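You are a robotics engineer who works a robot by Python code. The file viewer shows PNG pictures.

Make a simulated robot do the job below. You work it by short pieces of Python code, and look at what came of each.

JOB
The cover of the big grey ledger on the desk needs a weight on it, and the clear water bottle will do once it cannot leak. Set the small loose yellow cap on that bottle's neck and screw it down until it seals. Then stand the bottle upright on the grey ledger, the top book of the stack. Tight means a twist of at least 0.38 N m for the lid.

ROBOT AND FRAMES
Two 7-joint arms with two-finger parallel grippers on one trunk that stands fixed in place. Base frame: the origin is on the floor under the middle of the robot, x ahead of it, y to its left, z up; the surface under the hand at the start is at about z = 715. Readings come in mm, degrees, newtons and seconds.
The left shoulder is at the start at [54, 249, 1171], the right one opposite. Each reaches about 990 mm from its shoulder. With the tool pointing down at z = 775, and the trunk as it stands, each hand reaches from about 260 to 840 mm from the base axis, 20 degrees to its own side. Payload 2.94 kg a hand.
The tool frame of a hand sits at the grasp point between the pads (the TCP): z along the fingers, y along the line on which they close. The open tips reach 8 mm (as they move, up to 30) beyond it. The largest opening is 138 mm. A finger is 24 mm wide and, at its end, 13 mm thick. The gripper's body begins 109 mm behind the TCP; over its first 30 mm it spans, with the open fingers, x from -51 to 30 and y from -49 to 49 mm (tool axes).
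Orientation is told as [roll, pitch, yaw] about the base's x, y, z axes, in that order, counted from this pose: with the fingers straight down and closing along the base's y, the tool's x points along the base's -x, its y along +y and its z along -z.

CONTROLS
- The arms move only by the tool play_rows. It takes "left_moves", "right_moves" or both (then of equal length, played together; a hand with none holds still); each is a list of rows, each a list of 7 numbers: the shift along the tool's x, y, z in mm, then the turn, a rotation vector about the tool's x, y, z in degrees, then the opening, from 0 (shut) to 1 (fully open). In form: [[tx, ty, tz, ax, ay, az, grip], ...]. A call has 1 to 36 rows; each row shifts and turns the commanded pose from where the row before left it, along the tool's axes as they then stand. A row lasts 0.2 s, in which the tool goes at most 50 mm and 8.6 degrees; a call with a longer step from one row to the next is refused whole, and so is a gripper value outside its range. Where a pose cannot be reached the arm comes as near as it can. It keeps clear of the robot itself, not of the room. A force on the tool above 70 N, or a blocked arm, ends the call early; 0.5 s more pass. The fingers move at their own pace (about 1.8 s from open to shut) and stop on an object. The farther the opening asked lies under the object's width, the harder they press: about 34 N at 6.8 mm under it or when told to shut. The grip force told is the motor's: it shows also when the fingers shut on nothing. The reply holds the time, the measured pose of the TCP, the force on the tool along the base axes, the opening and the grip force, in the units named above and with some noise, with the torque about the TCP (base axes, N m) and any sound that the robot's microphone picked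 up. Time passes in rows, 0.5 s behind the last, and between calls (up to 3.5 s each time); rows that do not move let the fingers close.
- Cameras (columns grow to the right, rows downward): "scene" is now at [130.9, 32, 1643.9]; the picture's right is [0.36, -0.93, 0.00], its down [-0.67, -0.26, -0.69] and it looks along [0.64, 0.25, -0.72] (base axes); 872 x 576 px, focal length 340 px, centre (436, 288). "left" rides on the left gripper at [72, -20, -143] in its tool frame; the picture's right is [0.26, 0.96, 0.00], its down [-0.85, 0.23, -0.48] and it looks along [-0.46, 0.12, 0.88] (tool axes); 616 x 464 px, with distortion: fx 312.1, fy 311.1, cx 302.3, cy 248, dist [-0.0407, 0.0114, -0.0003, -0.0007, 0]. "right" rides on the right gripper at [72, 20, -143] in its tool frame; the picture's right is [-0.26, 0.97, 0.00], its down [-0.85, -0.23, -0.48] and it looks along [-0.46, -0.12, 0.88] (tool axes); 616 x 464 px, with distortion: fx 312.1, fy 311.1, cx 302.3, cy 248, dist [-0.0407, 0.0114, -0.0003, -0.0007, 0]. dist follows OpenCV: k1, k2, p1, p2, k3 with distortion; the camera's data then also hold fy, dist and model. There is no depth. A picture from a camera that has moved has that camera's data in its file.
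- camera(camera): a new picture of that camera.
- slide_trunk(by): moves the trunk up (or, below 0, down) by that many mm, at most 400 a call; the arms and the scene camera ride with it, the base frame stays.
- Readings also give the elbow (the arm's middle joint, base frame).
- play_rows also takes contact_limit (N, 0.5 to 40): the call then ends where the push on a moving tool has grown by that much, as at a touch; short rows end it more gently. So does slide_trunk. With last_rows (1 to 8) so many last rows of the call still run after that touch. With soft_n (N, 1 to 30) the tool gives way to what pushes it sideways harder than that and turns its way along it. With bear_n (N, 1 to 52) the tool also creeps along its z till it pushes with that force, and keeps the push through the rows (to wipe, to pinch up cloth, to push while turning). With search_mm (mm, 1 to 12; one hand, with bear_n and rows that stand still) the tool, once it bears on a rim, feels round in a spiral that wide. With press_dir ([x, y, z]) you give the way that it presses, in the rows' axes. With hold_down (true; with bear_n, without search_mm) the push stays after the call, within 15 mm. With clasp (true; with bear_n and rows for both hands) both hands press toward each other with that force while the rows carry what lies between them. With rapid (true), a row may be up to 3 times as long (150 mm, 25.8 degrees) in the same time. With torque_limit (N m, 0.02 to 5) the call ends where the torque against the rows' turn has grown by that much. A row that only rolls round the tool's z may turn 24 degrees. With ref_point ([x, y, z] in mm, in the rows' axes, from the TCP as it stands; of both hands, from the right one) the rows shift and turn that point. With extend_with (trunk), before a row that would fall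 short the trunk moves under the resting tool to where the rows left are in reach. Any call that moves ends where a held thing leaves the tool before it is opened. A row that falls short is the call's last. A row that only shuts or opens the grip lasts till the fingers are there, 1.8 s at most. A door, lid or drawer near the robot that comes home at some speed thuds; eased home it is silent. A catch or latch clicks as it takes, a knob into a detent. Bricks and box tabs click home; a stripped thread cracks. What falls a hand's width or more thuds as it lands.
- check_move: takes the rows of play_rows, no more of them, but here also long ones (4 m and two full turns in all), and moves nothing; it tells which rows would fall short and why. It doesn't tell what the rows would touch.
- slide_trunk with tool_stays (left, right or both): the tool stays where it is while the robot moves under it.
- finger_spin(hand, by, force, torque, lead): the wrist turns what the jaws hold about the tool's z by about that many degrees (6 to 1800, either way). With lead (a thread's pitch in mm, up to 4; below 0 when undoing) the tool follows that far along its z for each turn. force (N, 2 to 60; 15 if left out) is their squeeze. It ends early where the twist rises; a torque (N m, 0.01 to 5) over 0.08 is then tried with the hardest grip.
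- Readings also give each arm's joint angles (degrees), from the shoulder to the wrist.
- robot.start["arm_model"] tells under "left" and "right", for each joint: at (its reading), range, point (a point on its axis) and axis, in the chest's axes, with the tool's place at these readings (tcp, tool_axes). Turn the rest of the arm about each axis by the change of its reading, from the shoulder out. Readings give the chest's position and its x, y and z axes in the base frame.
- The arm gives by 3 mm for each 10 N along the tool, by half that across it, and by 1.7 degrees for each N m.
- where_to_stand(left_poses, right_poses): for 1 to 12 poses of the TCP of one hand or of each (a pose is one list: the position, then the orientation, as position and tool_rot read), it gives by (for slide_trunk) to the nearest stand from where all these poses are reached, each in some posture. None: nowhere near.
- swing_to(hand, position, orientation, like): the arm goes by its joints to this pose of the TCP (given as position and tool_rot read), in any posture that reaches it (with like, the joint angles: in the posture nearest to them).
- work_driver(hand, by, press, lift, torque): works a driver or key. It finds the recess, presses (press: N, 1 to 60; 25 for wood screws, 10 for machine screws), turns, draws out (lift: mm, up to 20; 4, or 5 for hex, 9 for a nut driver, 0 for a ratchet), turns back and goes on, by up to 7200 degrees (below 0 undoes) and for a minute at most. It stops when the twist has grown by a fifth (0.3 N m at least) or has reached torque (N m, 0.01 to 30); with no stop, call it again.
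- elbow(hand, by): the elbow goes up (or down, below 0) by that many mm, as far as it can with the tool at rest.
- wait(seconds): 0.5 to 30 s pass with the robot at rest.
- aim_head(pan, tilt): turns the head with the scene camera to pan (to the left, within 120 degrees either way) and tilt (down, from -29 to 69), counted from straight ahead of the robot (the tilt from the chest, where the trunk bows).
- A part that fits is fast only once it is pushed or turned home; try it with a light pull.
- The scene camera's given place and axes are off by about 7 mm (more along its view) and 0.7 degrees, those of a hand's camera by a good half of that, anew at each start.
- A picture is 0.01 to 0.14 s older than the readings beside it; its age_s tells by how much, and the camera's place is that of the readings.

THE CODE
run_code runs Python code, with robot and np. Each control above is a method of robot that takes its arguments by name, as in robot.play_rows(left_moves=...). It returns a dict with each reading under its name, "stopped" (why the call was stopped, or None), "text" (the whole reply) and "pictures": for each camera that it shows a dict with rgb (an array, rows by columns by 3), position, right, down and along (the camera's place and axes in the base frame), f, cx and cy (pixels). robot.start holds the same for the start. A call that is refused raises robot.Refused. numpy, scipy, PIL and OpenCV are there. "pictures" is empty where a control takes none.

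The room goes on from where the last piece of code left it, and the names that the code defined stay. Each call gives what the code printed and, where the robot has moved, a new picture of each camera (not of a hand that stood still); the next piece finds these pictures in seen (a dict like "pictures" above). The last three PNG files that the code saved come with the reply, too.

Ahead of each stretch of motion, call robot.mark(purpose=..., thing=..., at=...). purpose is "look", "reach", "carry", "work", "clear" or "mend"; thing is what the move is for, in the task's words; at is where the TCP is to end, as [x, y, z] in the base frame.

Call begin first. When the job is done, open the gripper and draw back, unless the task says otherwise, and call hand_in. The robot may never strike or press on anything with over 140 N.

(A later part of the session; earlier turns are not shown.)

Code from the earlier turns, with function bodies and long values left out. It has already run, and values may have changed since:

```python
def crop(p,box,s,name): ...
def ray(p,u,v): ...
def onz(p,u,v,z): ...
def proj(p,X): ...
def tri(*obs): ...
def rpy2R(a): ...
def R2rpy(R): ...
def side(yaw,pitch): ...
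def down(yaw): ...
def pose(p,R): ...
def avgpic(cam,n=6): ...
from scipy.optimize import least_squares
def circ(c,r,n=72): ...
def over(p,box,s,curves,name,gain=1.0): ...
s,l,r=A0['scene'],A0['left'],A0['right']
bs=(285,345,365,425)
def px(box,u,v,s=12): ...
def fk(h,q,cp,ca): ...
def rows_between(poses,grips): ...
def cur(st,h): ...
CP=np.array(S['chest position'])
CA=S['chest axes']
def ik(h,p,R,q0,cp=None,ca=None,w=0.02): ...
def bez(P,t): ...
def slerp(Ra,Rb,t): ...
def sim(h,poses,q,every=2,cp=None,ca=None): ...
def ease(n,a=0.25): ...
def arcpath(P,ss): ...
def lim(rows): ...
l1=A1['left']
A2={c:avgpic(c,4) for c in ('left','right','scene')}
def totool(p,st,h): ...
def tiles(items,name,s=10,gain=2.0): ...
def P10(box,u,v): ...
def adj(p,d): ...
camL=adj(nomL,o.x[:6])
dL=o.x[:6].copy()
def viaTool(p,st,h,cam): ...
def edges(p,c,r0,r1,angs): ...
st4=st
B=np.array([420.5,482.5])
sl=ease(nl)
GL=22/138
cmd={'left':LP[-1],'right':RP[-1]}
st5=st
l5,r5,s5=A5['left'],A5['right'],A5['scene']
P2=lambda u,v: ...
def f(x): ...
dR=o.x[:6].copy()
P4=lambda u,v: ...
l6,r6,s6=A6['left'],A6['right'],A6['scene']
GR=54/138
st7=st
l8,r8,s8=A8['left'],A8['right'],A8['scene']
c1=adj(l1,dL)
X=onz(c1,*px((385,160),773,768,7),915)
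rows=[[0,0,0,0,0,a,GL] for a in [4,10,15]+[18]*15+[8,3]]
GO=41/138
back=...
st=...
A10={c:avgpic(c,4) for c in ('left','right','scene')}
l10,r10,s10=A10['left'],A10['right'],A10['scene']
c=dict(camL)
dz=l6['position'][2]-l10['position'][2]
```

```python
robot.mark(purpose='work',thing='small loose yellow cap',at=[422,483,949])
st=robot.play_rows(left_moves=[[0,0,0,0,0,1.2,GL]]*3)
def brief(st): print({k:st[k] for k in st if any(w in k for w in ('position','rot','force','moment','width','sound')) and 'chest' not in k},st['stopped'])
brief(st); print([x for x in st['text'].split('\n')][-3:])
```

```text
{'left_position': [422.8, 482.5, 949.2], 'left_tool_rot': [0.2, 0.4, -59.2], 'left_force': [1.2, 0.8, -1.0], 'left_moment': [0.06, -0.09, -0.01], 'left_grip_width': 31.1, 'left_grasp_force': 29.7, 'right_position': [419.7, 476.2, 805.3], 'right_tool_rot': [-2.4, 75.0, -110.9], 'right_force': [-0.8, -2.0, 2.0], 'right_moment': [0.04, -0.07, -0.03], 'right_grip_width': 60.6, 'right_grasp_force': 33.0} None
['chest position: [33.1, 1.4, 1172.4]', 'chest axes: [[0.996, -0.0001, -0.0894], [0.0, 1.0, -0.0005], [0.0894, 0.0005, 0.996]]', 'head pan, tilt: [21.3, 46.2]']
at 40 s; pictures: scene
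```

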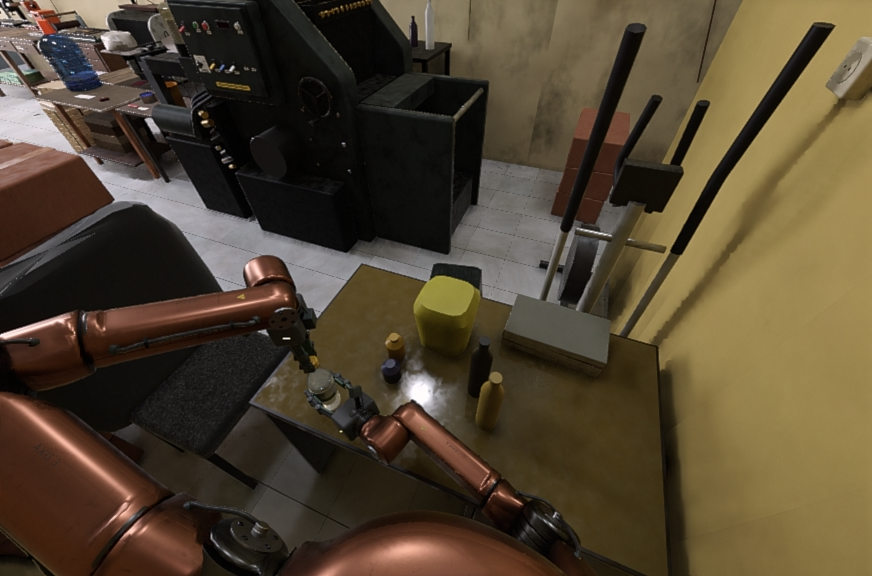

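```python
st=robot.play_rows(left_moves=[[0,0,0,0,0,1.0,GL]]*3); brief(st); print(st['text'].split('\n')[-2:])
```

```text
{'left_position': [422.2, 482.3, 949.3], 'left_tool_rot': [0.4, 0.3, -61.1], 'left_force': [2.7, 0.4, 0.4], 'left_moment': [0.0, -0.06, 0.51], 'left_grip_width': 31.1, 'left_grasp_force': 30.3, 'right_position': [419.9, 476.2, 805.3], 'right_tool_rot': [-1.5, 75.2, -110.8], 'right_force': [-3.0, -1.6, 3.6], 'right_moment': [0.07, -0.21, -0.49], 'right_grip_width': 60.6, 'right_grasp_force': 32.1} None
['chest axes: [[0.996, 0.0, -0.0894], [0.0, 1.0, -0.0006], [0.0894, 0.0006, 0.996]]', 'head pan, tilt: [21.3, 46.2]']
at 41 s; pictures: scene
```

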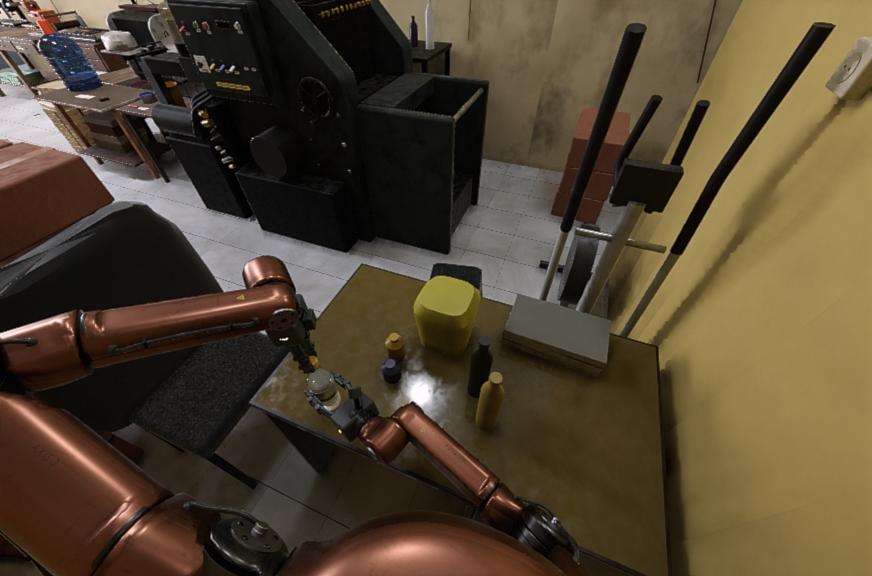

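```python
rc=adj(r,dR); r2c=adj(A2['right'],dR)
print('near-right corner',tri((rc,*px((170,260),107,382,5)),(r2c,555,201)))
print('yellow top',tri((rc,297,205.5),(r2c,346.5,104)))
# scene correction from known points
known=[((449.5,200,725),(424.2,426.3)),((420.5,482.5,915),px(bs,314,242))]
pairs=[((606.5,363.5),px((170,260),107,382,5)),((610,320.5),px((170,260),265,665,5)),((517.5,294.5),px((170,260),972,550,5)),((503,329.5),px((170,260),910,232,5)),((495.5,377.5),(297,205.5))]
def f(x):
    c=adj(s5,x[:6]); res=[(proj(c,np.array(X,float))[0]-u)/0.7 for X,u in known]
    for i,(a,b) in enumerate(pairs):
        X=x[6+3*i:9+3*i]; res+=[(proj(c,X)[0]-a)/0.7,(proj(rc,X)[0]-b)/1.2]
    res+=[(proj(r2c,x[6:9])[0]-(555,201))/1.2,(proj(r2c,x[18:21])[0]-(346.5,104))/1.2,np.diff(x[8:18:3])]
    return np.r_[np.concatenate(res),x[:3]/5,x[3:6]/0.5]
o=least_squares(f,np.r_[np.zeros(6),800,-240,775,970,-245,775,975,60,775,800,70,775,524,48,971]); dS=o.x[:6].copy(); print(dS.round(1)); K=o.x[6:].reshape(-1,3); print(K.round(),K[:4].mean(0))
sc=adj(s5,dS); print('dark top',tri((sc,484.5,341),(rc,369.5,271.5)),'tub',tri((sc,460,315),(rc,441,296)))
LC=K[:4].mean(0)
g0,Rr=cmd['right']; print(g0)
Re=side(10,15); T=np.array([LC[0]-8,LC[1],LC[2]+(g0[2]-713)])-8*np.array([Re[0,2],Re[1,2],0]); print(T)
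n=26; ss=ease(n,0.22)
PP=arcpath([g0,g0+[0,0,400],[620,330,1180],[T[0]-20,T[1],1290],T+[0,0,160],T+[0,0,35]],ss)
def yawof(p):
    a=lambda q: np.degrees(np.arctan2(q[1]+249,q[0]-54))
    return 72+(10-72)*(a(p)-a(g0))/(a(T)-a(g0))
RP=[(p,side(yawof(p),15)) for p in PP]
obs=[(524,50,35,972),(615,97,35,960),(555,335,32,806),(624,357,30,831),(820,250,110,880)]
for p,R in RP:
    pts=[(p+R@[0,0,8]-[0,0,92],33,0),(p+R@[0,0,-140],65,55),(p+R@[0,0,-257],60,55)]
    cl=min(np.hypot(max(0,np.hypot(q[0]-x,q[1]-y)-rr_-rq),max(0,q[2]-dz_-z)) for q,rq,dz_ in pts for x,y,rr_,z in obs)
    print(p.round(),round(yawof(p)),round(cl))
sim('right',RP+[(T,Re)],st['right_joint angles'],3)
```

```text
near-right corner (array([ 762.6, -205.6,  818.6]), [1.3, 1.3])
yellow top (array([529.4,  51.8, 958.6]), [0.1, 0.1])
[-1.5  0.9 -3.5 -0.1 -0.4 -0. ]
[[ 779. -223.  796.]
 [ 947. -229.  796.]
 [ 954.   66.  797.]
 [ 790.   75.  797.]
 [ 530.   51.  956.]] [867.28276977 -77.85687278 796.48413515]
dark top (array([609.1, 101. , 965.3]), [0.8, 0.8]) tub (array([739.9, 200. , 871.8]), [3.9, 3.9])
[417.89359202 474.47830108 803.29529723]
[851.67275983 -79.19872285 886.77943239]
[418. 474. 803.] 72 82
[418. 474. 810.] 72 82
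[418. 474. 830.] 72 82
[420. 473. 861.] 72 89
[424. 470. 901.] 71 109
[432. 463. 947.] 71 126
[444. 452. 993.] 69 136
[ 462.  434. 1036.] 67 148
[ 485.  411. 1073.] 64 155
[ 511.  383. 1104.] 61 165
[ 539.  350. 1129.] 57 168
[ 569.  315. 1148.] 53 168
[ 598.  278. 1162.] 49 160
[ 628.  239. 1171.] 44 142
[ 658.  200. 1176.] 40 132
[ 687.  160. 1178.] 35 128
[ 715.  119. 1174.] 31 127
[ 743.   79. 1166.] 26 131
[ 770.   40. 1152.] 22 142
[ 794.    3. 1131.] 18 155
[ 816.  -30. 1100.] 15 144
[ 833.  -55. 1062.] 12 127
[ 844.  -70. 1019.] 11 106
[849. -77. 980.] 10 96
[851. -79. 948.] 10 96
[852. -79. 929.] 10 96
[852. -79. 922.] 10 96
0 [418. 474. 803.] [  47.  -13.  -61.   62. -150.   14.   -0.] el [ 281. -105.  901.] wr [341. 238. 870.] 0.0
3 [420. 473. 861.] [  46.  -13.  -56.   71. -152.   24.    0.] el [ 283. -107.  901.] wr [342. 237. 928.] 0.0
6 [444. 452. 993.] [  51.  -13.  -45.   85. -155.   43.    4.] el [ 306. -100.  925.] wr [ 356.  220. 1060.] 0.0
9 [ 511.  383. 1104.] [  59.  -10.  -33.   94. -157.   60.    9.] el [ 344. -111.  959.] wr [ 390.  166. 1171.] 0.0
12 [ 598.  278. 1162.] [  62.   -3.  -22.  100. -158.   69.   11.] el [ 376. -150.  980.] wr [ 435.   91. 1228.] 0.0
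15 [ 687.  160. 1178.] [  62.    5.  -15.  102. -161.   73.   13.] el [ 390. -202.  986.] wr [ 484.   17. 1244.] 0.0
18 [ 770.   40. 1152.] [  59.   14.  -13.   99. -164.   69.   17.] el [ 391. -270.  984.] wr [ 540.  -53. 1219.] 0.0
21 [ 833.  -55. 1062.] [  62.   36.  -35.   91. -164.   55.   45.] el [ 393. -387. 1045.] wr [ 591. -108. 1128.] 0.0
24 [851. -79. 948.] [ 119.   15. -147.   82. -164.   46.  158.] el [ 424. -163. 1315.] wr [ 606. -108. 1020.] 12.4
27 [852. -79. 887.] [ 112.   12. -147.   76. -164.   48.  158.] el [ 436. -156. 1262.] wr [ 607. -102.  960.] 18.1
at 41 s; pictures: none, as the robot has not moved
```

```python
def carry(ye,ty,hover=65,pw=1.0,n=26):
    Re=side(ye,15); T=np.array([LC[0]-4,ty,LC[2]+(g0[2]-713)])-8*np.array([Re[0,2],Re[1,2],0])
    PP=arcpath([g0,g0+[0,0,370],[660,360,1150],[T[0]-10,T[1],1240],T+[0,0,170],T+[0,0,hover]],ease(n,0.22))
    a=lambda q: np.degrees(np.arctan2(q[1]+249,q[0]-54))
    return [(p,side(72+(ye-72)*np.clip((a(p)-a(g0))/(a(T)-a(g0)),0,1)**pw,15)) for p in PP],T,Re
def trace(RP,q):
    q=np.array(q,float); out=[]
    for p,R in RP:
        q,e=ik('right',p,R,q); P,_=fk('right',q,CP,CA); out.append(np.r_[q,P[3],P[5],e])
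    return np.array(out)
for ye in (15,22,30,38):
  for ty in (-78,-50):
    RP,T,Re=carry(ye,ty); tr=trace(RP+[(T+[0,0,30],Re),(T,Re),(T-[0,0,20],Re)],st['right_joint angles'])
    print(ye,ty,'j5 min',tr[:,4].min().round(),'elbow ymin',tr[:,8].min().round(),'end',tr[-2].round())
```

```text
15 -78 j5 min -164.0 elbow ymin -312.0 end [  39.    9.   -3.   75. -163.   31.   -5.  298. -275.  881.  616. -144.  953.    0.]
15 -50 j5 min -164.0 elbow ymin -389.0 end [  42.  -19.   32.   73. -160.   33.  -51.  271. -112.  890.  616. -116.  953.    0.]
22 -78 j5 min -154.0 elbow ymin -333.0 end [  42.   20.  -15.   70. -145.   26.   -7.  317. -333.  909.  626. -174.  953.    0.]
22 -50 j5 min -154.0 elbow ymin -316.0 end [  43.   18.  -15.   70. -150.   27.   -3.  323. -315.  909.  626. -146.  953.    0.]
30 -78 j5 min -153.0 elbow ymin -347.0 end [  43.   20.  -15.   63. -116.   25.  -37.  321. -334.  913.  642. -206.  953.    0.]
30 -50 j5 min -153.0 elbow ymin -333.0 end [  44.   20.  -18.   63. -121.   23.  -30.  329. -326.  918.  642. -178.  953.    0.]
38 -78 j5 min -153.0 elbow ymin -348.0 end [  43.   16.   -6.   57. -102.   34.  -61.  325. -311.  910.  662. -236.  953.    0.]
38 -50 j5 min -153.0 elbow ymin -335.0 end [  44.   15.   -9.   57. -104.   32.  -58.  330. -301.  912.  662. -208.  953.    0.]
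at 41 s; pictures: none, as the robot has not moved
```

```python
pc=np.array([451,199,745.3]); Lt=[(p,slerp(down(45),down(115),max(0,(t-.1)/.9))) for p,t in zip(arcpath([pc,pc+[0,0,150],[430,350,1030],np.r_[B,1000]],sl),sl)]
sim('left',Lt,st4['left_joint angles'],4); print(st5['left_joint angles'])
RP,T,Re=carry(25,-66); print(T)
d0=9; RPf=[RP[0]]*d0+RP; N=len(RPf)-1
p0,Ra=cur(st,'left'); se=ease(10,0.35)
LP=[(p0,Ra)]+[(p,Ra) for p in arcpath([p0,p0+[0,0,80],[412,550,1050],[395,660,1060]],se)]; LP+=[LP[-1]]*(N+1-len(LP))
lr=rows_between(LP,[55/138]+[70/138]*N); rr=rows_between(RPf,[GR]*N); print(N,lim(lr),lim(rr))
print(np.array([p for p,_ in LP[:13]]).round())
print([round(min(np.hypot(max(0,np.hypot(q[0]-x,q[1]-y)-rr_-rq),max(0,q[2]-dz_-z)) for q,rq,dz_ in [(p+R@[0,0,8]-[0,0,92],33,0),(p+R@[0,0,-140],65,55),(p+R@[0,0,-257],60,55)] for x,y,rr_,z in obs)) for p,R in RP])
print(robot.check_move(left_moves=lr+[[0]*6+[.5]],right_moves=rr+rows_between([RP[-1],(T-[0,0,25],Re)],[GR]))['text'])
sim('right',RP,st['right_joint angles'],3)
```

```text
0 [451. 199. 745.] [ 43.  56. -60. 129.  59. -91. 121.] el [ 278.  513. 1013.] wr [ 451.  199. 1002.] 0.0
4 [449. 211. 820.] [ 47.  60. -53. 135.  70. -96. 129.] el [ 284.  529. 1052.] wr [ 449.  211. 1077.] 0.0
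8 [441. 275. 925.] [ 49.  74. -38. 140.  89. -98. 146.] el [ 249.  574. 1133.] wr [ 441.  275. 1182.] 0.0
12 [430. 377. 992.] [ 44.  96. -27. 136. 103. -91. 151.] el [ 156.  608. 1234.] wr [ 430.  377. 1249.] 0.0
16 [ 421.  477. 1001.] [ 37. 113. -30. 128. 109. -79. 149.] el [  87.  596. 1316.] wr [ 421.  477. 1258.] 0.0
17 [ 420.  482. 1000.] [ 37. 113. -31. 128. 109. -78. 149.] el [  85.  595. 1319.] wr [ 421.  483. 1257.] 0.0
[33.3, 113.8, -27.3, 127.4, 109.5, -77.9, 148.9]
[856.27936099 -69.26574315 886.77943239]
35 (np.float64(31.6), np.float64(0.0)) (np.float64(46.6), np.float64(3.2))
[[ 422.  482.  949.]
 [ 422.  482.  949.]
 [ 422.  482.  956.]
 [ 422.  485.  976.]
 [ 420.  496. 1001.]
 [ 417.  518. 1024.]
 [ 413.  546. 1038.]
 [ 408.  576. 1047.]
 [ 403.  606. 1053.]
 [ 399.  634. 1057.]
 [ 396.  653. 1059.]
 [ 395.  660. 1060.]
 [ 395.  660. 1060.]]
[82, 82, 82, 87, 104, 122, 127, 135, 134, 139, 147, 145, 146, 136, 121, 113, 112, 117, 129, 147, 155, 155, 153, 152, 153, 153, 153]
every row is in reach
0 [418. 474. 803.] [  47.  -13.  -61.   62. -150.   14.   -0.] el [ 281. -105.  901.] wr [341. 238. 870.] 0.0
3 [420. 473. 858.] [  46.  -13.  -56.   70. -152.   23.   -0.] el [ 283. -107.  902.] wr [343. 237. 924.] 0.0
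6 [449. 454. 980.] [  52.  -12.  -46.   82. -154.   41.    3.] el [ 309. -103.  926.] wr [ 363.  222. 1047.] 0.0
9 [ 522.  392. 1080.] [  59.   -8.  -35.   90. -152.   53.    6.] el [ 350. -121.  961.] wr [ 410.  170. 1146.] 0.0
12 [ 610.  297. 1132.] [  62.   -0.  -25.   93. -150.   60.    7.] el [ 381. -167.  981.] wr [ 466.   95. 1198.] 0.0
15 [ 695.  188. 1150.] [  62.    8.  -18.   94. -148.   62.    6.] el [ 395. -223.  989.] wr [ 520.   12. 1216.] 0.0
18 [ 773.   72. 1139.] [  59.   16.  -13.   91. -147.   59.    3.] el [ 392. -279.  986.] wr [ 571.  -72. 1205.] 0.0
21 [ 836.  -34. 1078.] [  53.   21.   -9.   84. -145.   50.   -2.] el [ 370. -323.  966.] wr [ 616. -149. 1145.] 0.0
24 [856. -69. 977.] [  46.   21.  -11.   77. -143.   37.   -7.] el [ 340. -334.  933.] wr [ 631. -174. 1043.] 0.0
26 [856. -69. 952.] [  45.   21.  -12.   74. -142.   34.   -9.] el [ 334. -333.  926.] wr [ 631. -174. 1018.] 0.0
at 41 s; pictures: scene
```

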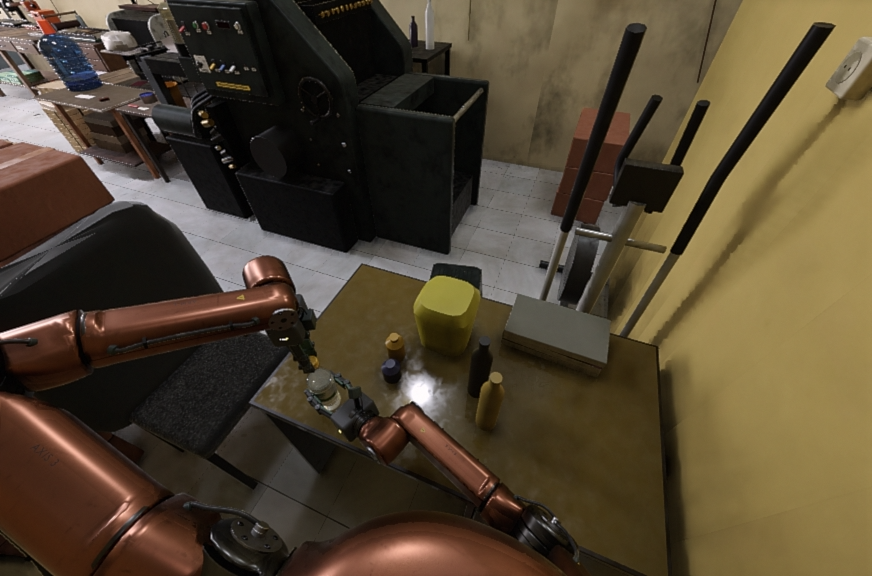

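```python
robot.mark(purpose='clear',thing='small loose yellow cap',at=[395,660,1060])
st=robot.play_rows(left_moves=lr[:11]); brief(st)
l11=avgpic('left',3); q=proj(adj(l11,dL),np.r_[B,900])[0].round().astype(int); print(q)
over(l11,(q[0]-60,q[1]-60,q[0]+60,q[1]+60),8,[],'a.png',1.2)
if st['stopped'] is None:
    robot.mark(purpose='carry',thing='clear water bottle',at=RP[-1][0].round(1).tolist())
    st=robot.play_rows(right_moves=rows_between(RP,[GR]*40)); print(st['text']); cmd['right']=RP[-1]
    A12={c:avgpic(c,4) for c in ('right','scene')}; r12,s12=A12['right'],A12['scene']
    over(s12,(480,230,660,400),6,[],'b.png',1.4)
    over(r12,(0,0,616,464),2,[],'c.png',1.3)
```

```text
{'left_position': [399.0, 659.3, 1061.8], 'left_tool_rot': [0.1, 0.2, -62.6], 'left_force': [0.2, 0.1, -0.5], 'left_moment': [0.0, -0.03, -0.03], 'left_grip_width': 70.3, 'left_grasp_force': 0.1, 'right_position': [419.5, 476.4, 805.3], 'right_tool_rot': [-2.4, 75.0, -110.9], 'right_force': [-1.1, 1.0, 2.4], 'right_moment': [-0.08, -0.02, 0.0], 'right_grip_width': 60.6, 'right_grasp_force': 32.3} None
[209 292]
time: 50.2
left_position: [399.5, 659.3, 1062.2]
left_tool_rot: [0.2, 0.3, -62.6]
left_force: [-0.6, 0.3, -0.6]
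left_moment: [0.06, -0.04, -0.01]
left_grip_width: 70.3
left_grasp_force: 0.1
left_joint angles: [31.3, 124.0, -35.0, 102.1, 120.3, -79.0, -62.0]
left_elbow: [52.8, 567.8, 1367.9]
right_position: [856.7, -71.4, 945.2]
right_tool_rot: [-2.8, 74.3, -158.1]
right_force: [0.2, -0.8, -3.8]
right_moment: [0.01, 0.03, -0.01]
right_grip_width: 60.6
right_grasp_force: 32.4
right_joint angles: [45.9, 22.9, -15.3, 74.1, -141.2, 32.9, -5.2]
right_elbow: [336.9, -346.3, 932.2]
right joints allow a turn about the tool's z of: [160.0, -240.0]
trunk travel left (down, up): [-344.0, 390.0]
chest position: [31.8, -0.4, 1173.1]
chest axes: [[0.9959, 0.0, -0.0901], [0.0, 1.0, -0.0003], [0.0901, 0.0003, 0.9959]]
head pan, tilt: [21.3, 46.2]
at 50 s; pictures: scene, right, left, a.png, b.png, c.png
```

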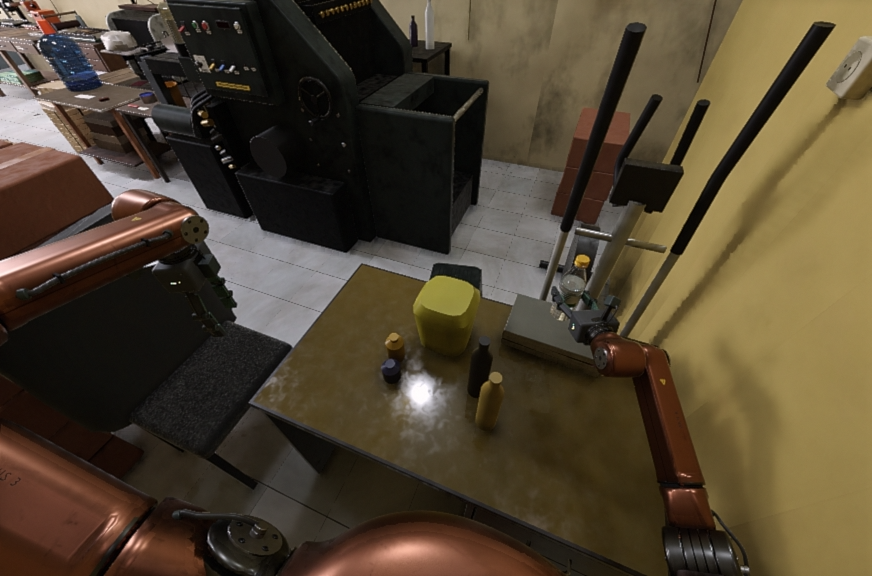

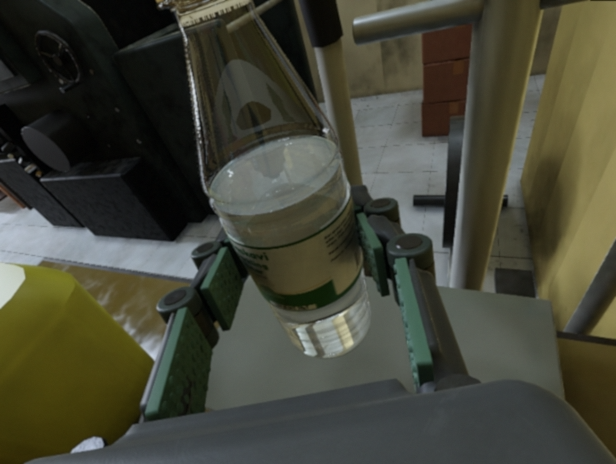

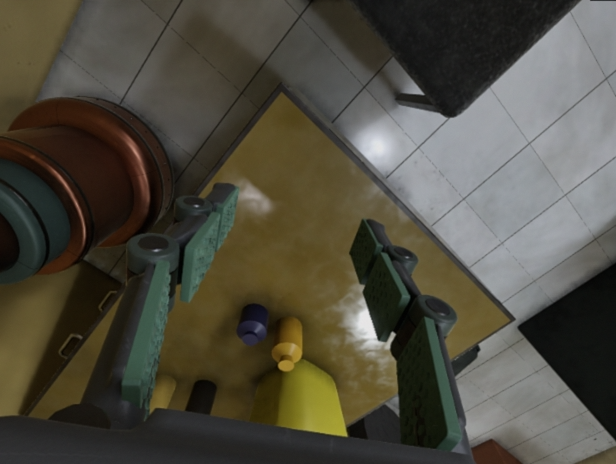

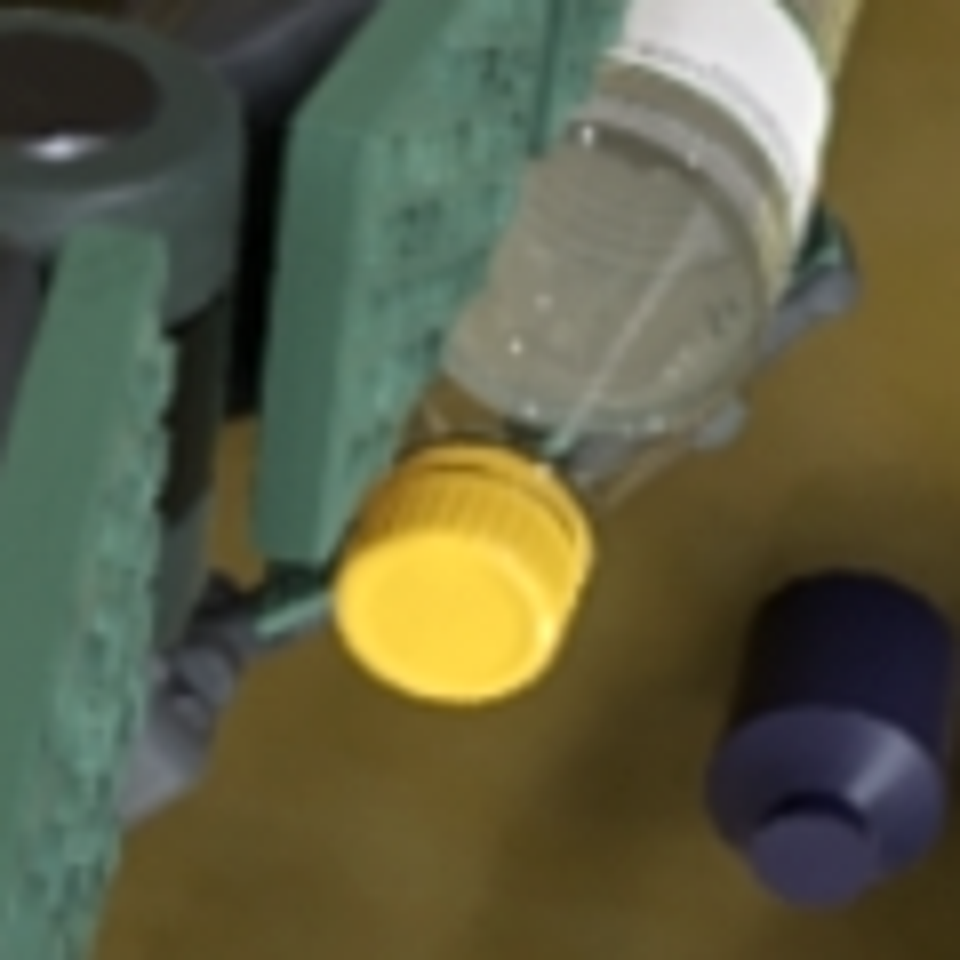

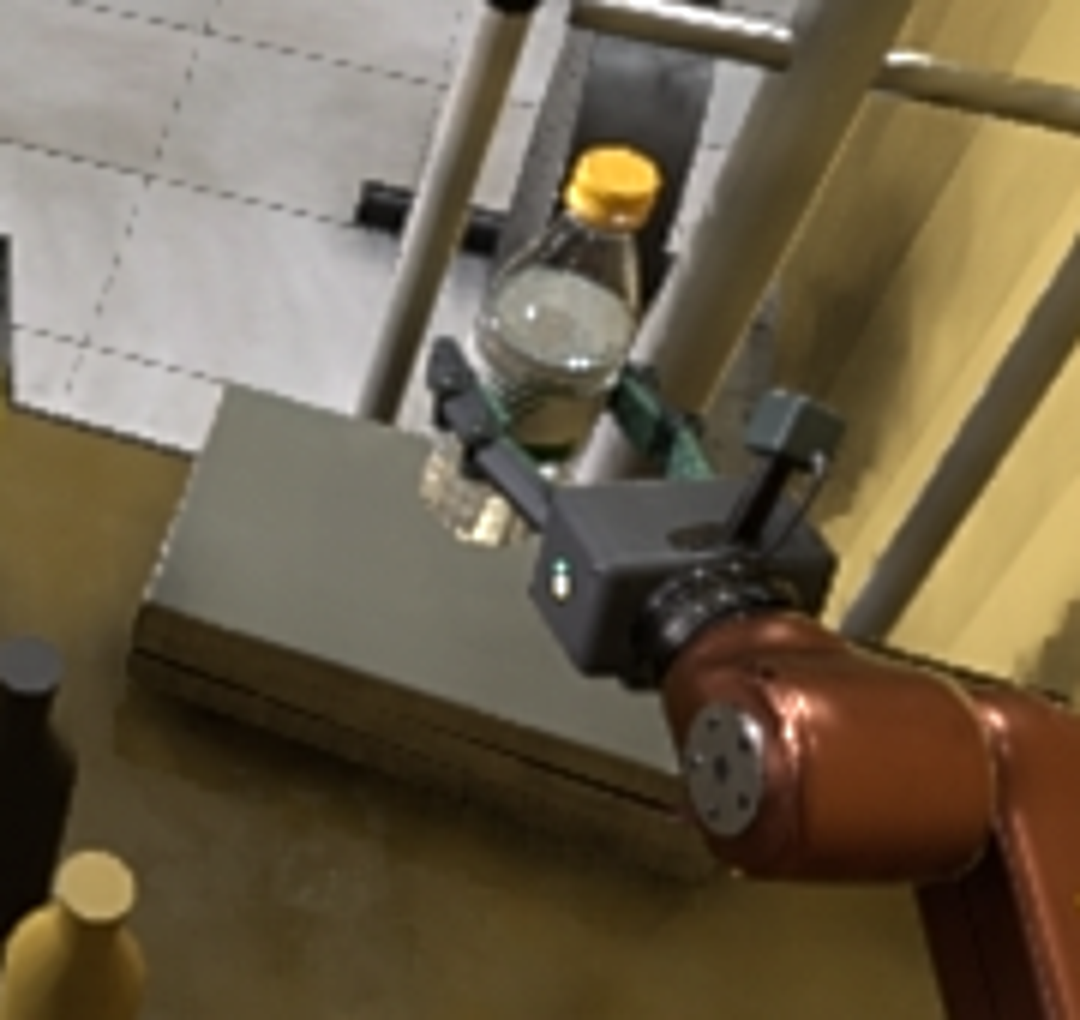

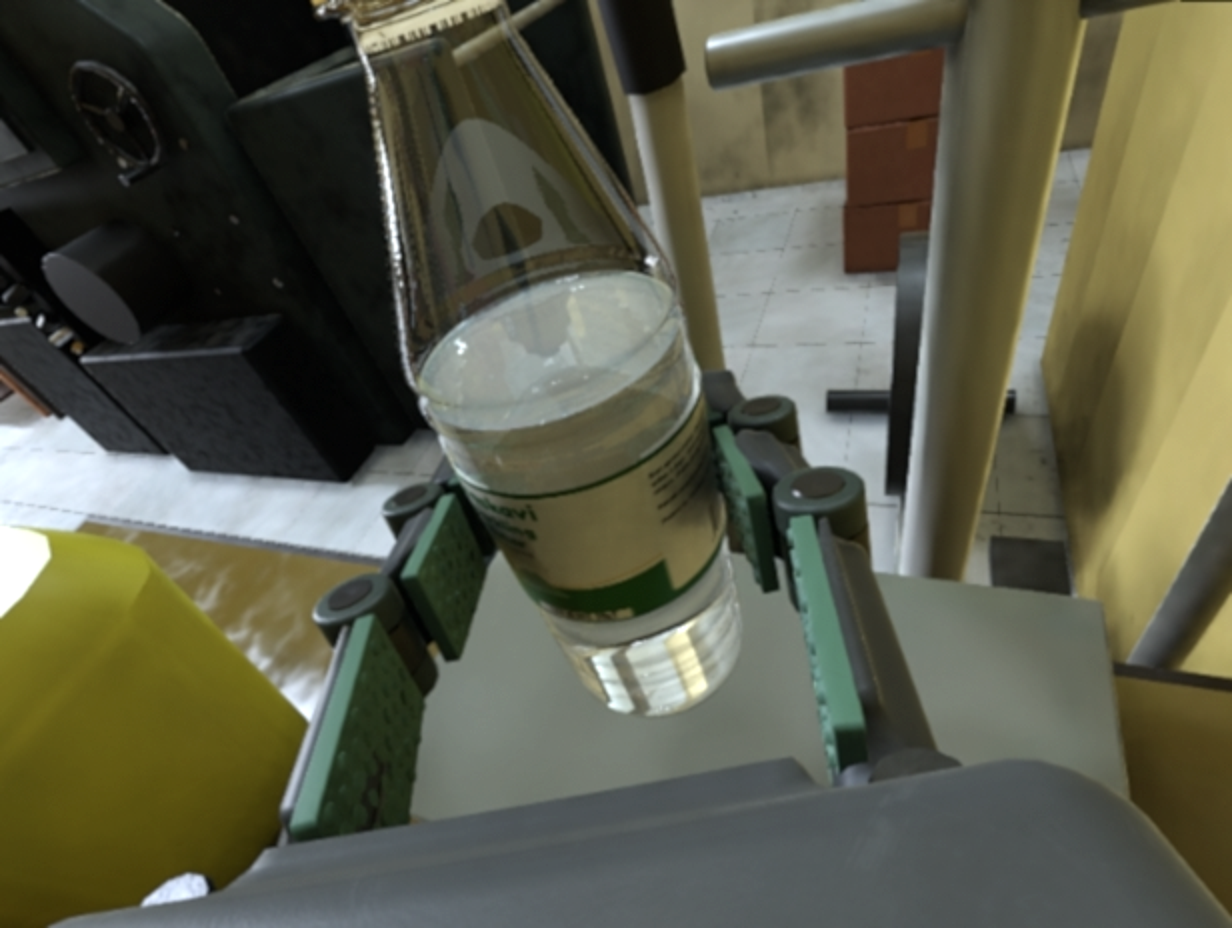

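```python
c12=adj(r12,dR); u=P2(1103,602)
print(tri((c12,*u),(rc,*pairs[1][1])),tri((c12,*u),(sc,*pairs[1][0])))
p0,Re=cmd['right']
zl=tri((c12,*u),(rc,*pairs[1][1]),(sc,*pairs[1][0]))[0][2]; print(zl,[onz(rc,*b,zl).round() for a,b in pairs[:4]])
print('tilt',np.degrees((cur(st,'right')[1]@cur(st7,'right')[1].T@[0,0,1])[:2]))
T=np.array([p0[0],p0[1],zl+91]); hz=np.array([np.cos(np.radians(25)),np.sin(np.radians(25)),0])
for nm,P,ye in (('back',[T,T-110*hz+[0,0,30]],25),('backup',[T,T-70*hz+[0,0,20],T-110*hz+[0,0,90]],25),('backup yaw',[T,T-70*hz+[0,0,20],T+[-120,-30,80]],15),('up',[T,T-50*hz+[0,0,60],T-60*hz+[0,0,190]],25)):
    path=[(p0+(T-p0)*t,Re) for t in np.linspace(0,1,4)]+[(bez(P,t),side(25+(ye-25)*t,15)) for t in np.linspace(0,1,9)]
    tr=trace(path,st['right_joint angles']); print(nm,tr[:,8].round(),tr[-1].round())
```

```text
(array([ 942.7, -226.5,  801.3]), [1.1, 1.1]) (array([ 949.3, -228.7,  793.7]), [0.5, 0.5])
800.7 [array([ 778., -220.,  801.]), array([ 942., -228.,  801.]), array([952.,  66., 801.]), array([787.,  73., 801.])]
tilt [ 0.5761609  -0.33706158]
back [-344. -344. -343. -343. -343. -350. -356. -363. -369. -376. -382. -389. -395.] [  30.   27.  -12.   96. -144.   37.   -3.  248. -395.  881.  532. -221.  988.    0.]
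backup [-344. -344. -343. -343. -343. -351. -359. -366. -373. -380. -386. -392. -397.] [  34.   28.   -9.  100. -144.   45.    1.  270. -397.  898.  532. -221. 1048.    0.]
backup yaw [-344. -344. -343. -343. -343. -343. -343. -341. -339. -336. -332. -327. -179.] [  26.   -9.   13.  108. -164.   56.  -26.  210. -179.  834.  497. -167. 1037.    3.]
up [-344. -344. -343. -343. -343. -349. -355. -360. -365. -369. -373. -376. -377.] [  48.   28.   -9.   94. -143.   53.    4.  344. -377.  957.  577. -200. 1148.    0.]
at 50 s; pictures: none, as the robot has not moved
```

```python
steps=[2,4]+[5]*7+[4,3]+[2]*10
path=[(p0-[0,0,d],Re) for d in np.r_[0,np.cumsum(steps)]]
robot.mark(purpose='carry',thing='clear water bottle',at=T.round(1).tolist())
st=robot.play_rows(right_moves=rows_between(path,[GR]*40),contact_limit=5); print(st['text'])
```

```text
time: 55.2
left_position: [399.1, 659.3, 1062.1]
left_tool_rot: [0.2, 0.3, -62.6]
left_force: [-0.1, -0.2, -0.1]
left_moment: [0.01, 0.01, 0.0]
left_grip_width: 70.3
left_grasp_force: 0.0
left_joint angles: [31.3, 124.0, -35.0, 102.1, 120.3, -79.0, -62.0]
left_elbow: [58.7, 567.9, 1372.7]
right_position: [856.2, -69.1, 882.0]
right_tool_rot: [-1.8, 74.4, -157.0]
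right_force: [0.5, -0.5, 0.0]
right_moment: [-0.05, 0.0, 0.0]
right_grip_width: 60.6
right_grasp_force: 32.2
right_joint angles: [43.7, 22.0, -19.1, 67.7, -137.6, 23.7, -9.8]
right_elbow: [328.2, -343.8, 920.6]
right joints allow a turn about the tool's z of: [160.0, -220.0]
trunk travel left (down, up): [-344.0, 390.0]
chest position: [31.3, -0.4, 1173.1]
chest axes: [[0.996, 0.0, -0.0897], [0.0, 1.0, -0.0003], [0.0897, 0.0003, 0.996]]
head pan, tilt: [21.3, 46.2]
stopped in row 21 (right hand): the force on the tool changed by as much as was asked; the commanded pose now lies on the row's line, as far along as the tool got
at 55 s; pictures: scene, right
```

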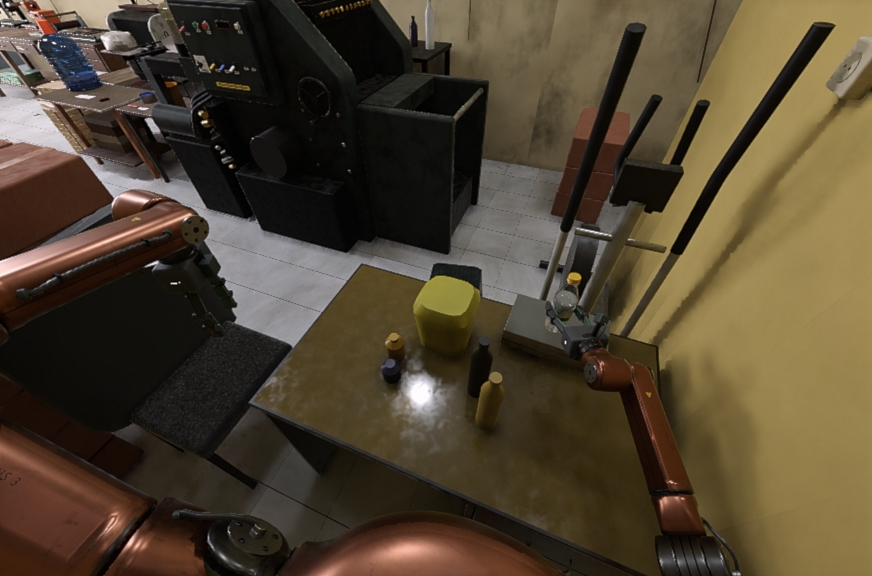

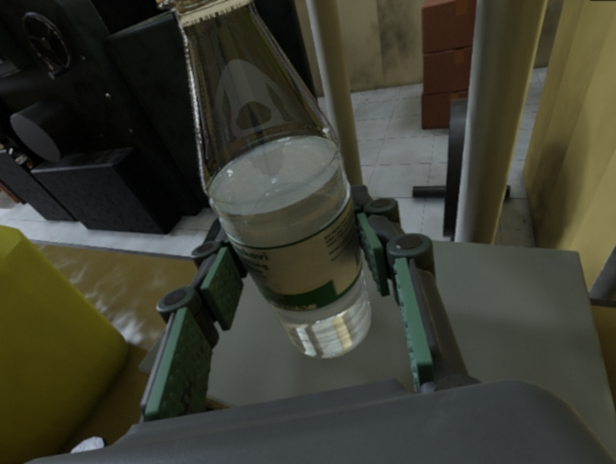

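```python
T=np.array(st['right_position']); se=ease(8,0.35)
P=[T,T-75*hz+[0,0,15],T+[-115,-38,55]]
RP=[(T,Re)]*2+[(p,side(25-6*t,15)) for p,t in zip(arcpath(P,se),se)]
tr=trace(RP,st['right_joint angles']); print(tr[:,8].round(),tr[-1].round())
rr=rows_between(RP,[66/138,92/138]+[110/138]*20)
c=robot.check_move(right_moves=rr); print(c['text'])
if tr[:,8].min()>-372 and tr[:,4].min()>-163 and 'every row' in c['text']:
    robot.mark(purpose='clear',thing='clear water bottle',at=RP[-1][0].round(1).tolist())
    st=robot.play_rows(right_moves=rr); print(st['text'])
    A13={c:avgpic(c,4) for c in ('right','scene')}; r13,s13=A13['right'],A13['scene']
    over(s13,(360,240,660,450),4,[],'b.png',1.4)
    over(s5,(360,240,660,450),4,[],'a.png',1.4)
    over(r13,(100,0,500,400),3,[],'c.png',1.3)
```

```text
[-341. -341. -341. -343. -345. -348. -350. -350. -349. -348. -347.] [  27.   19.   -7.  104. -158.   46.    2.  232. -347.  853.  507. -188. 1004.    0.]
every row is in reach
time: 58.5
left_position: [399.1, 659.3, 1062.3]
left_tool_rot: [0.2, 0.3, -62.6]
left_force: [-0.1, -0.6, -0.2]
left_moment: [-0.03, 0.0, -0.01]
left_grip_width: 70.3
left_grasp_force: 0.0
left_joint angles: [31.3, 124.0, -35.0, 102.1, 120.3, -79.0, -62.0]
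left_elbow: [57.2, 570.7, 1368.8]
right_position: [742.0, -109.0, 937.9]
right_tool_rot: [-1.4, 74.5, -162.6]
right_force: [0.9, 1.0, 0.1]
right_moment: [0.04, 0.0, 0.04]
right_grip_width: 110.2
right_grasp_force: 0.0
right_joint angles: [27.4, 18.7, -6.4, 103.9, -158.0, 47.0, 2.7]
right_elbow: [236.0, -346.5, 853.6]
right joints allow a turn about the tool's z of: [80.0, -210.0]
trunk travel left (down, up): [-344.0, 390.0]
chest position: [31.3, -0.4, 1173.1]
chest axes: [[0.996, -0.0001, -0.0897], [0.0, 1.0, -0.0003], [0.0897, 0.0003, 0.996]]
head pan, tilt: [21.3, 46.2]
at 58 s; pictures: scene, right, b.png, a.png, c.png
```

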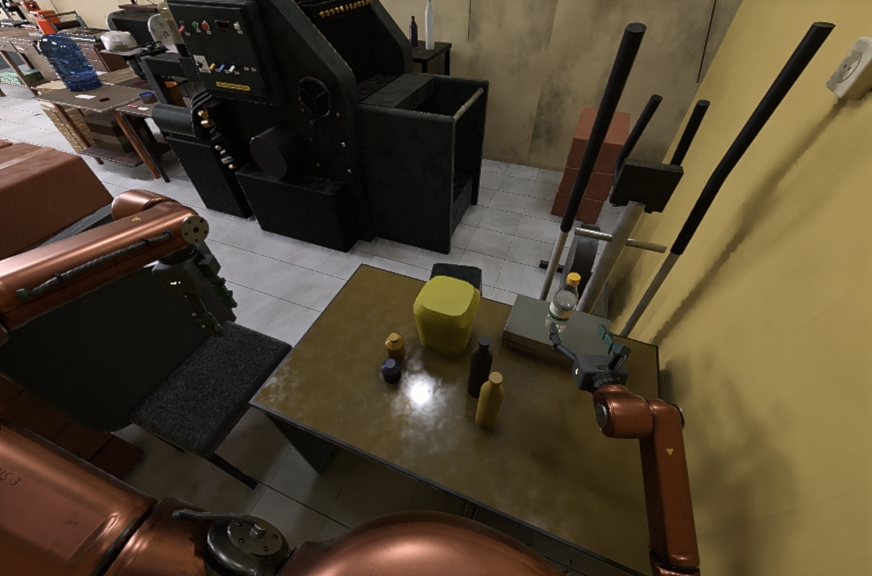

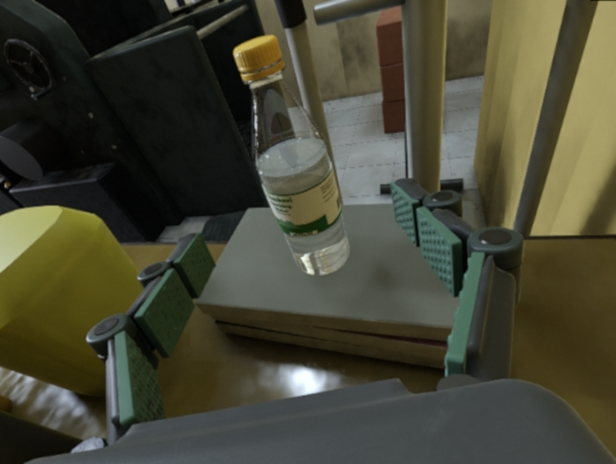

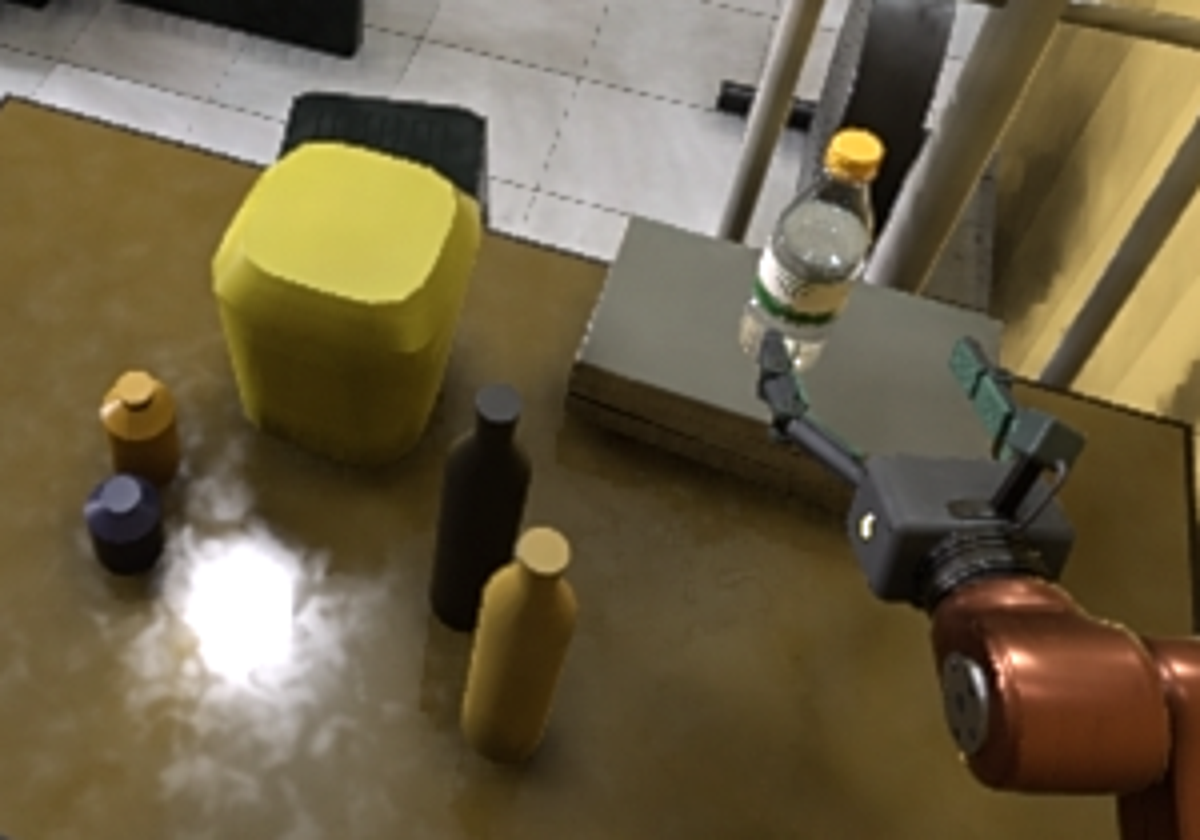

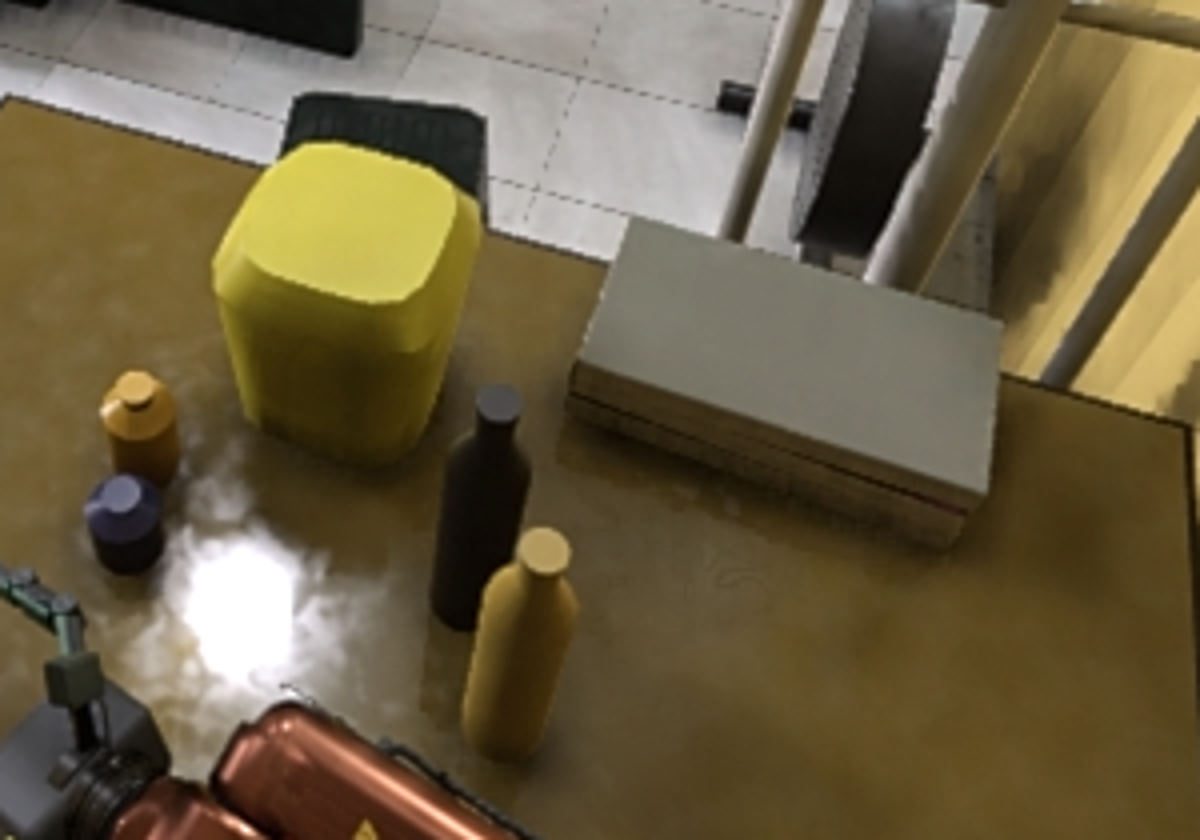

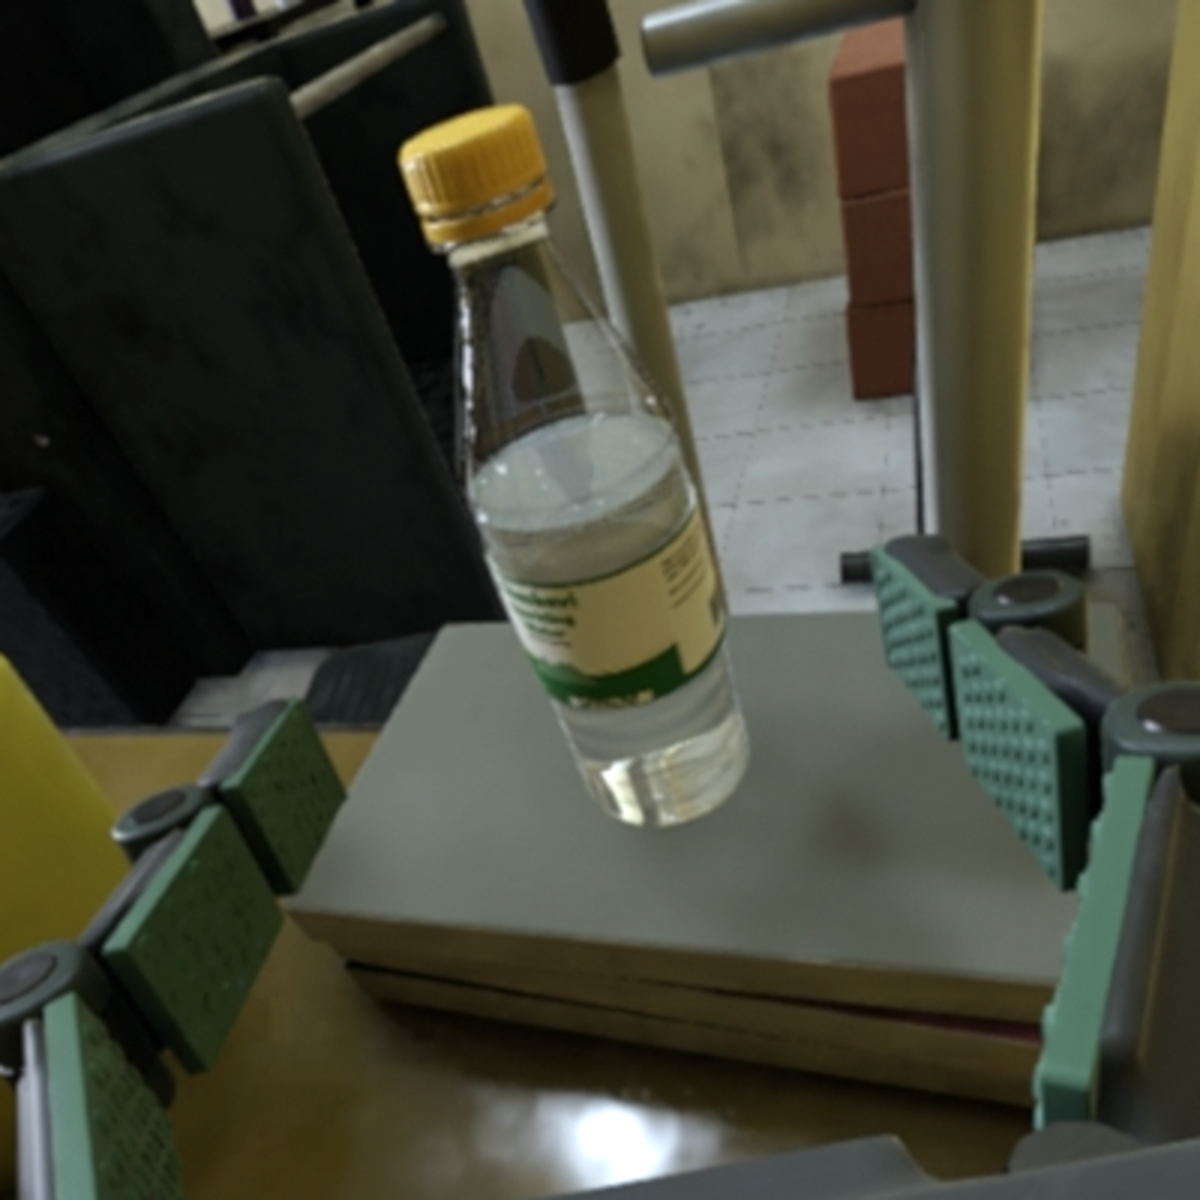

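Request:
hand_in()

```text
Handed in.
```

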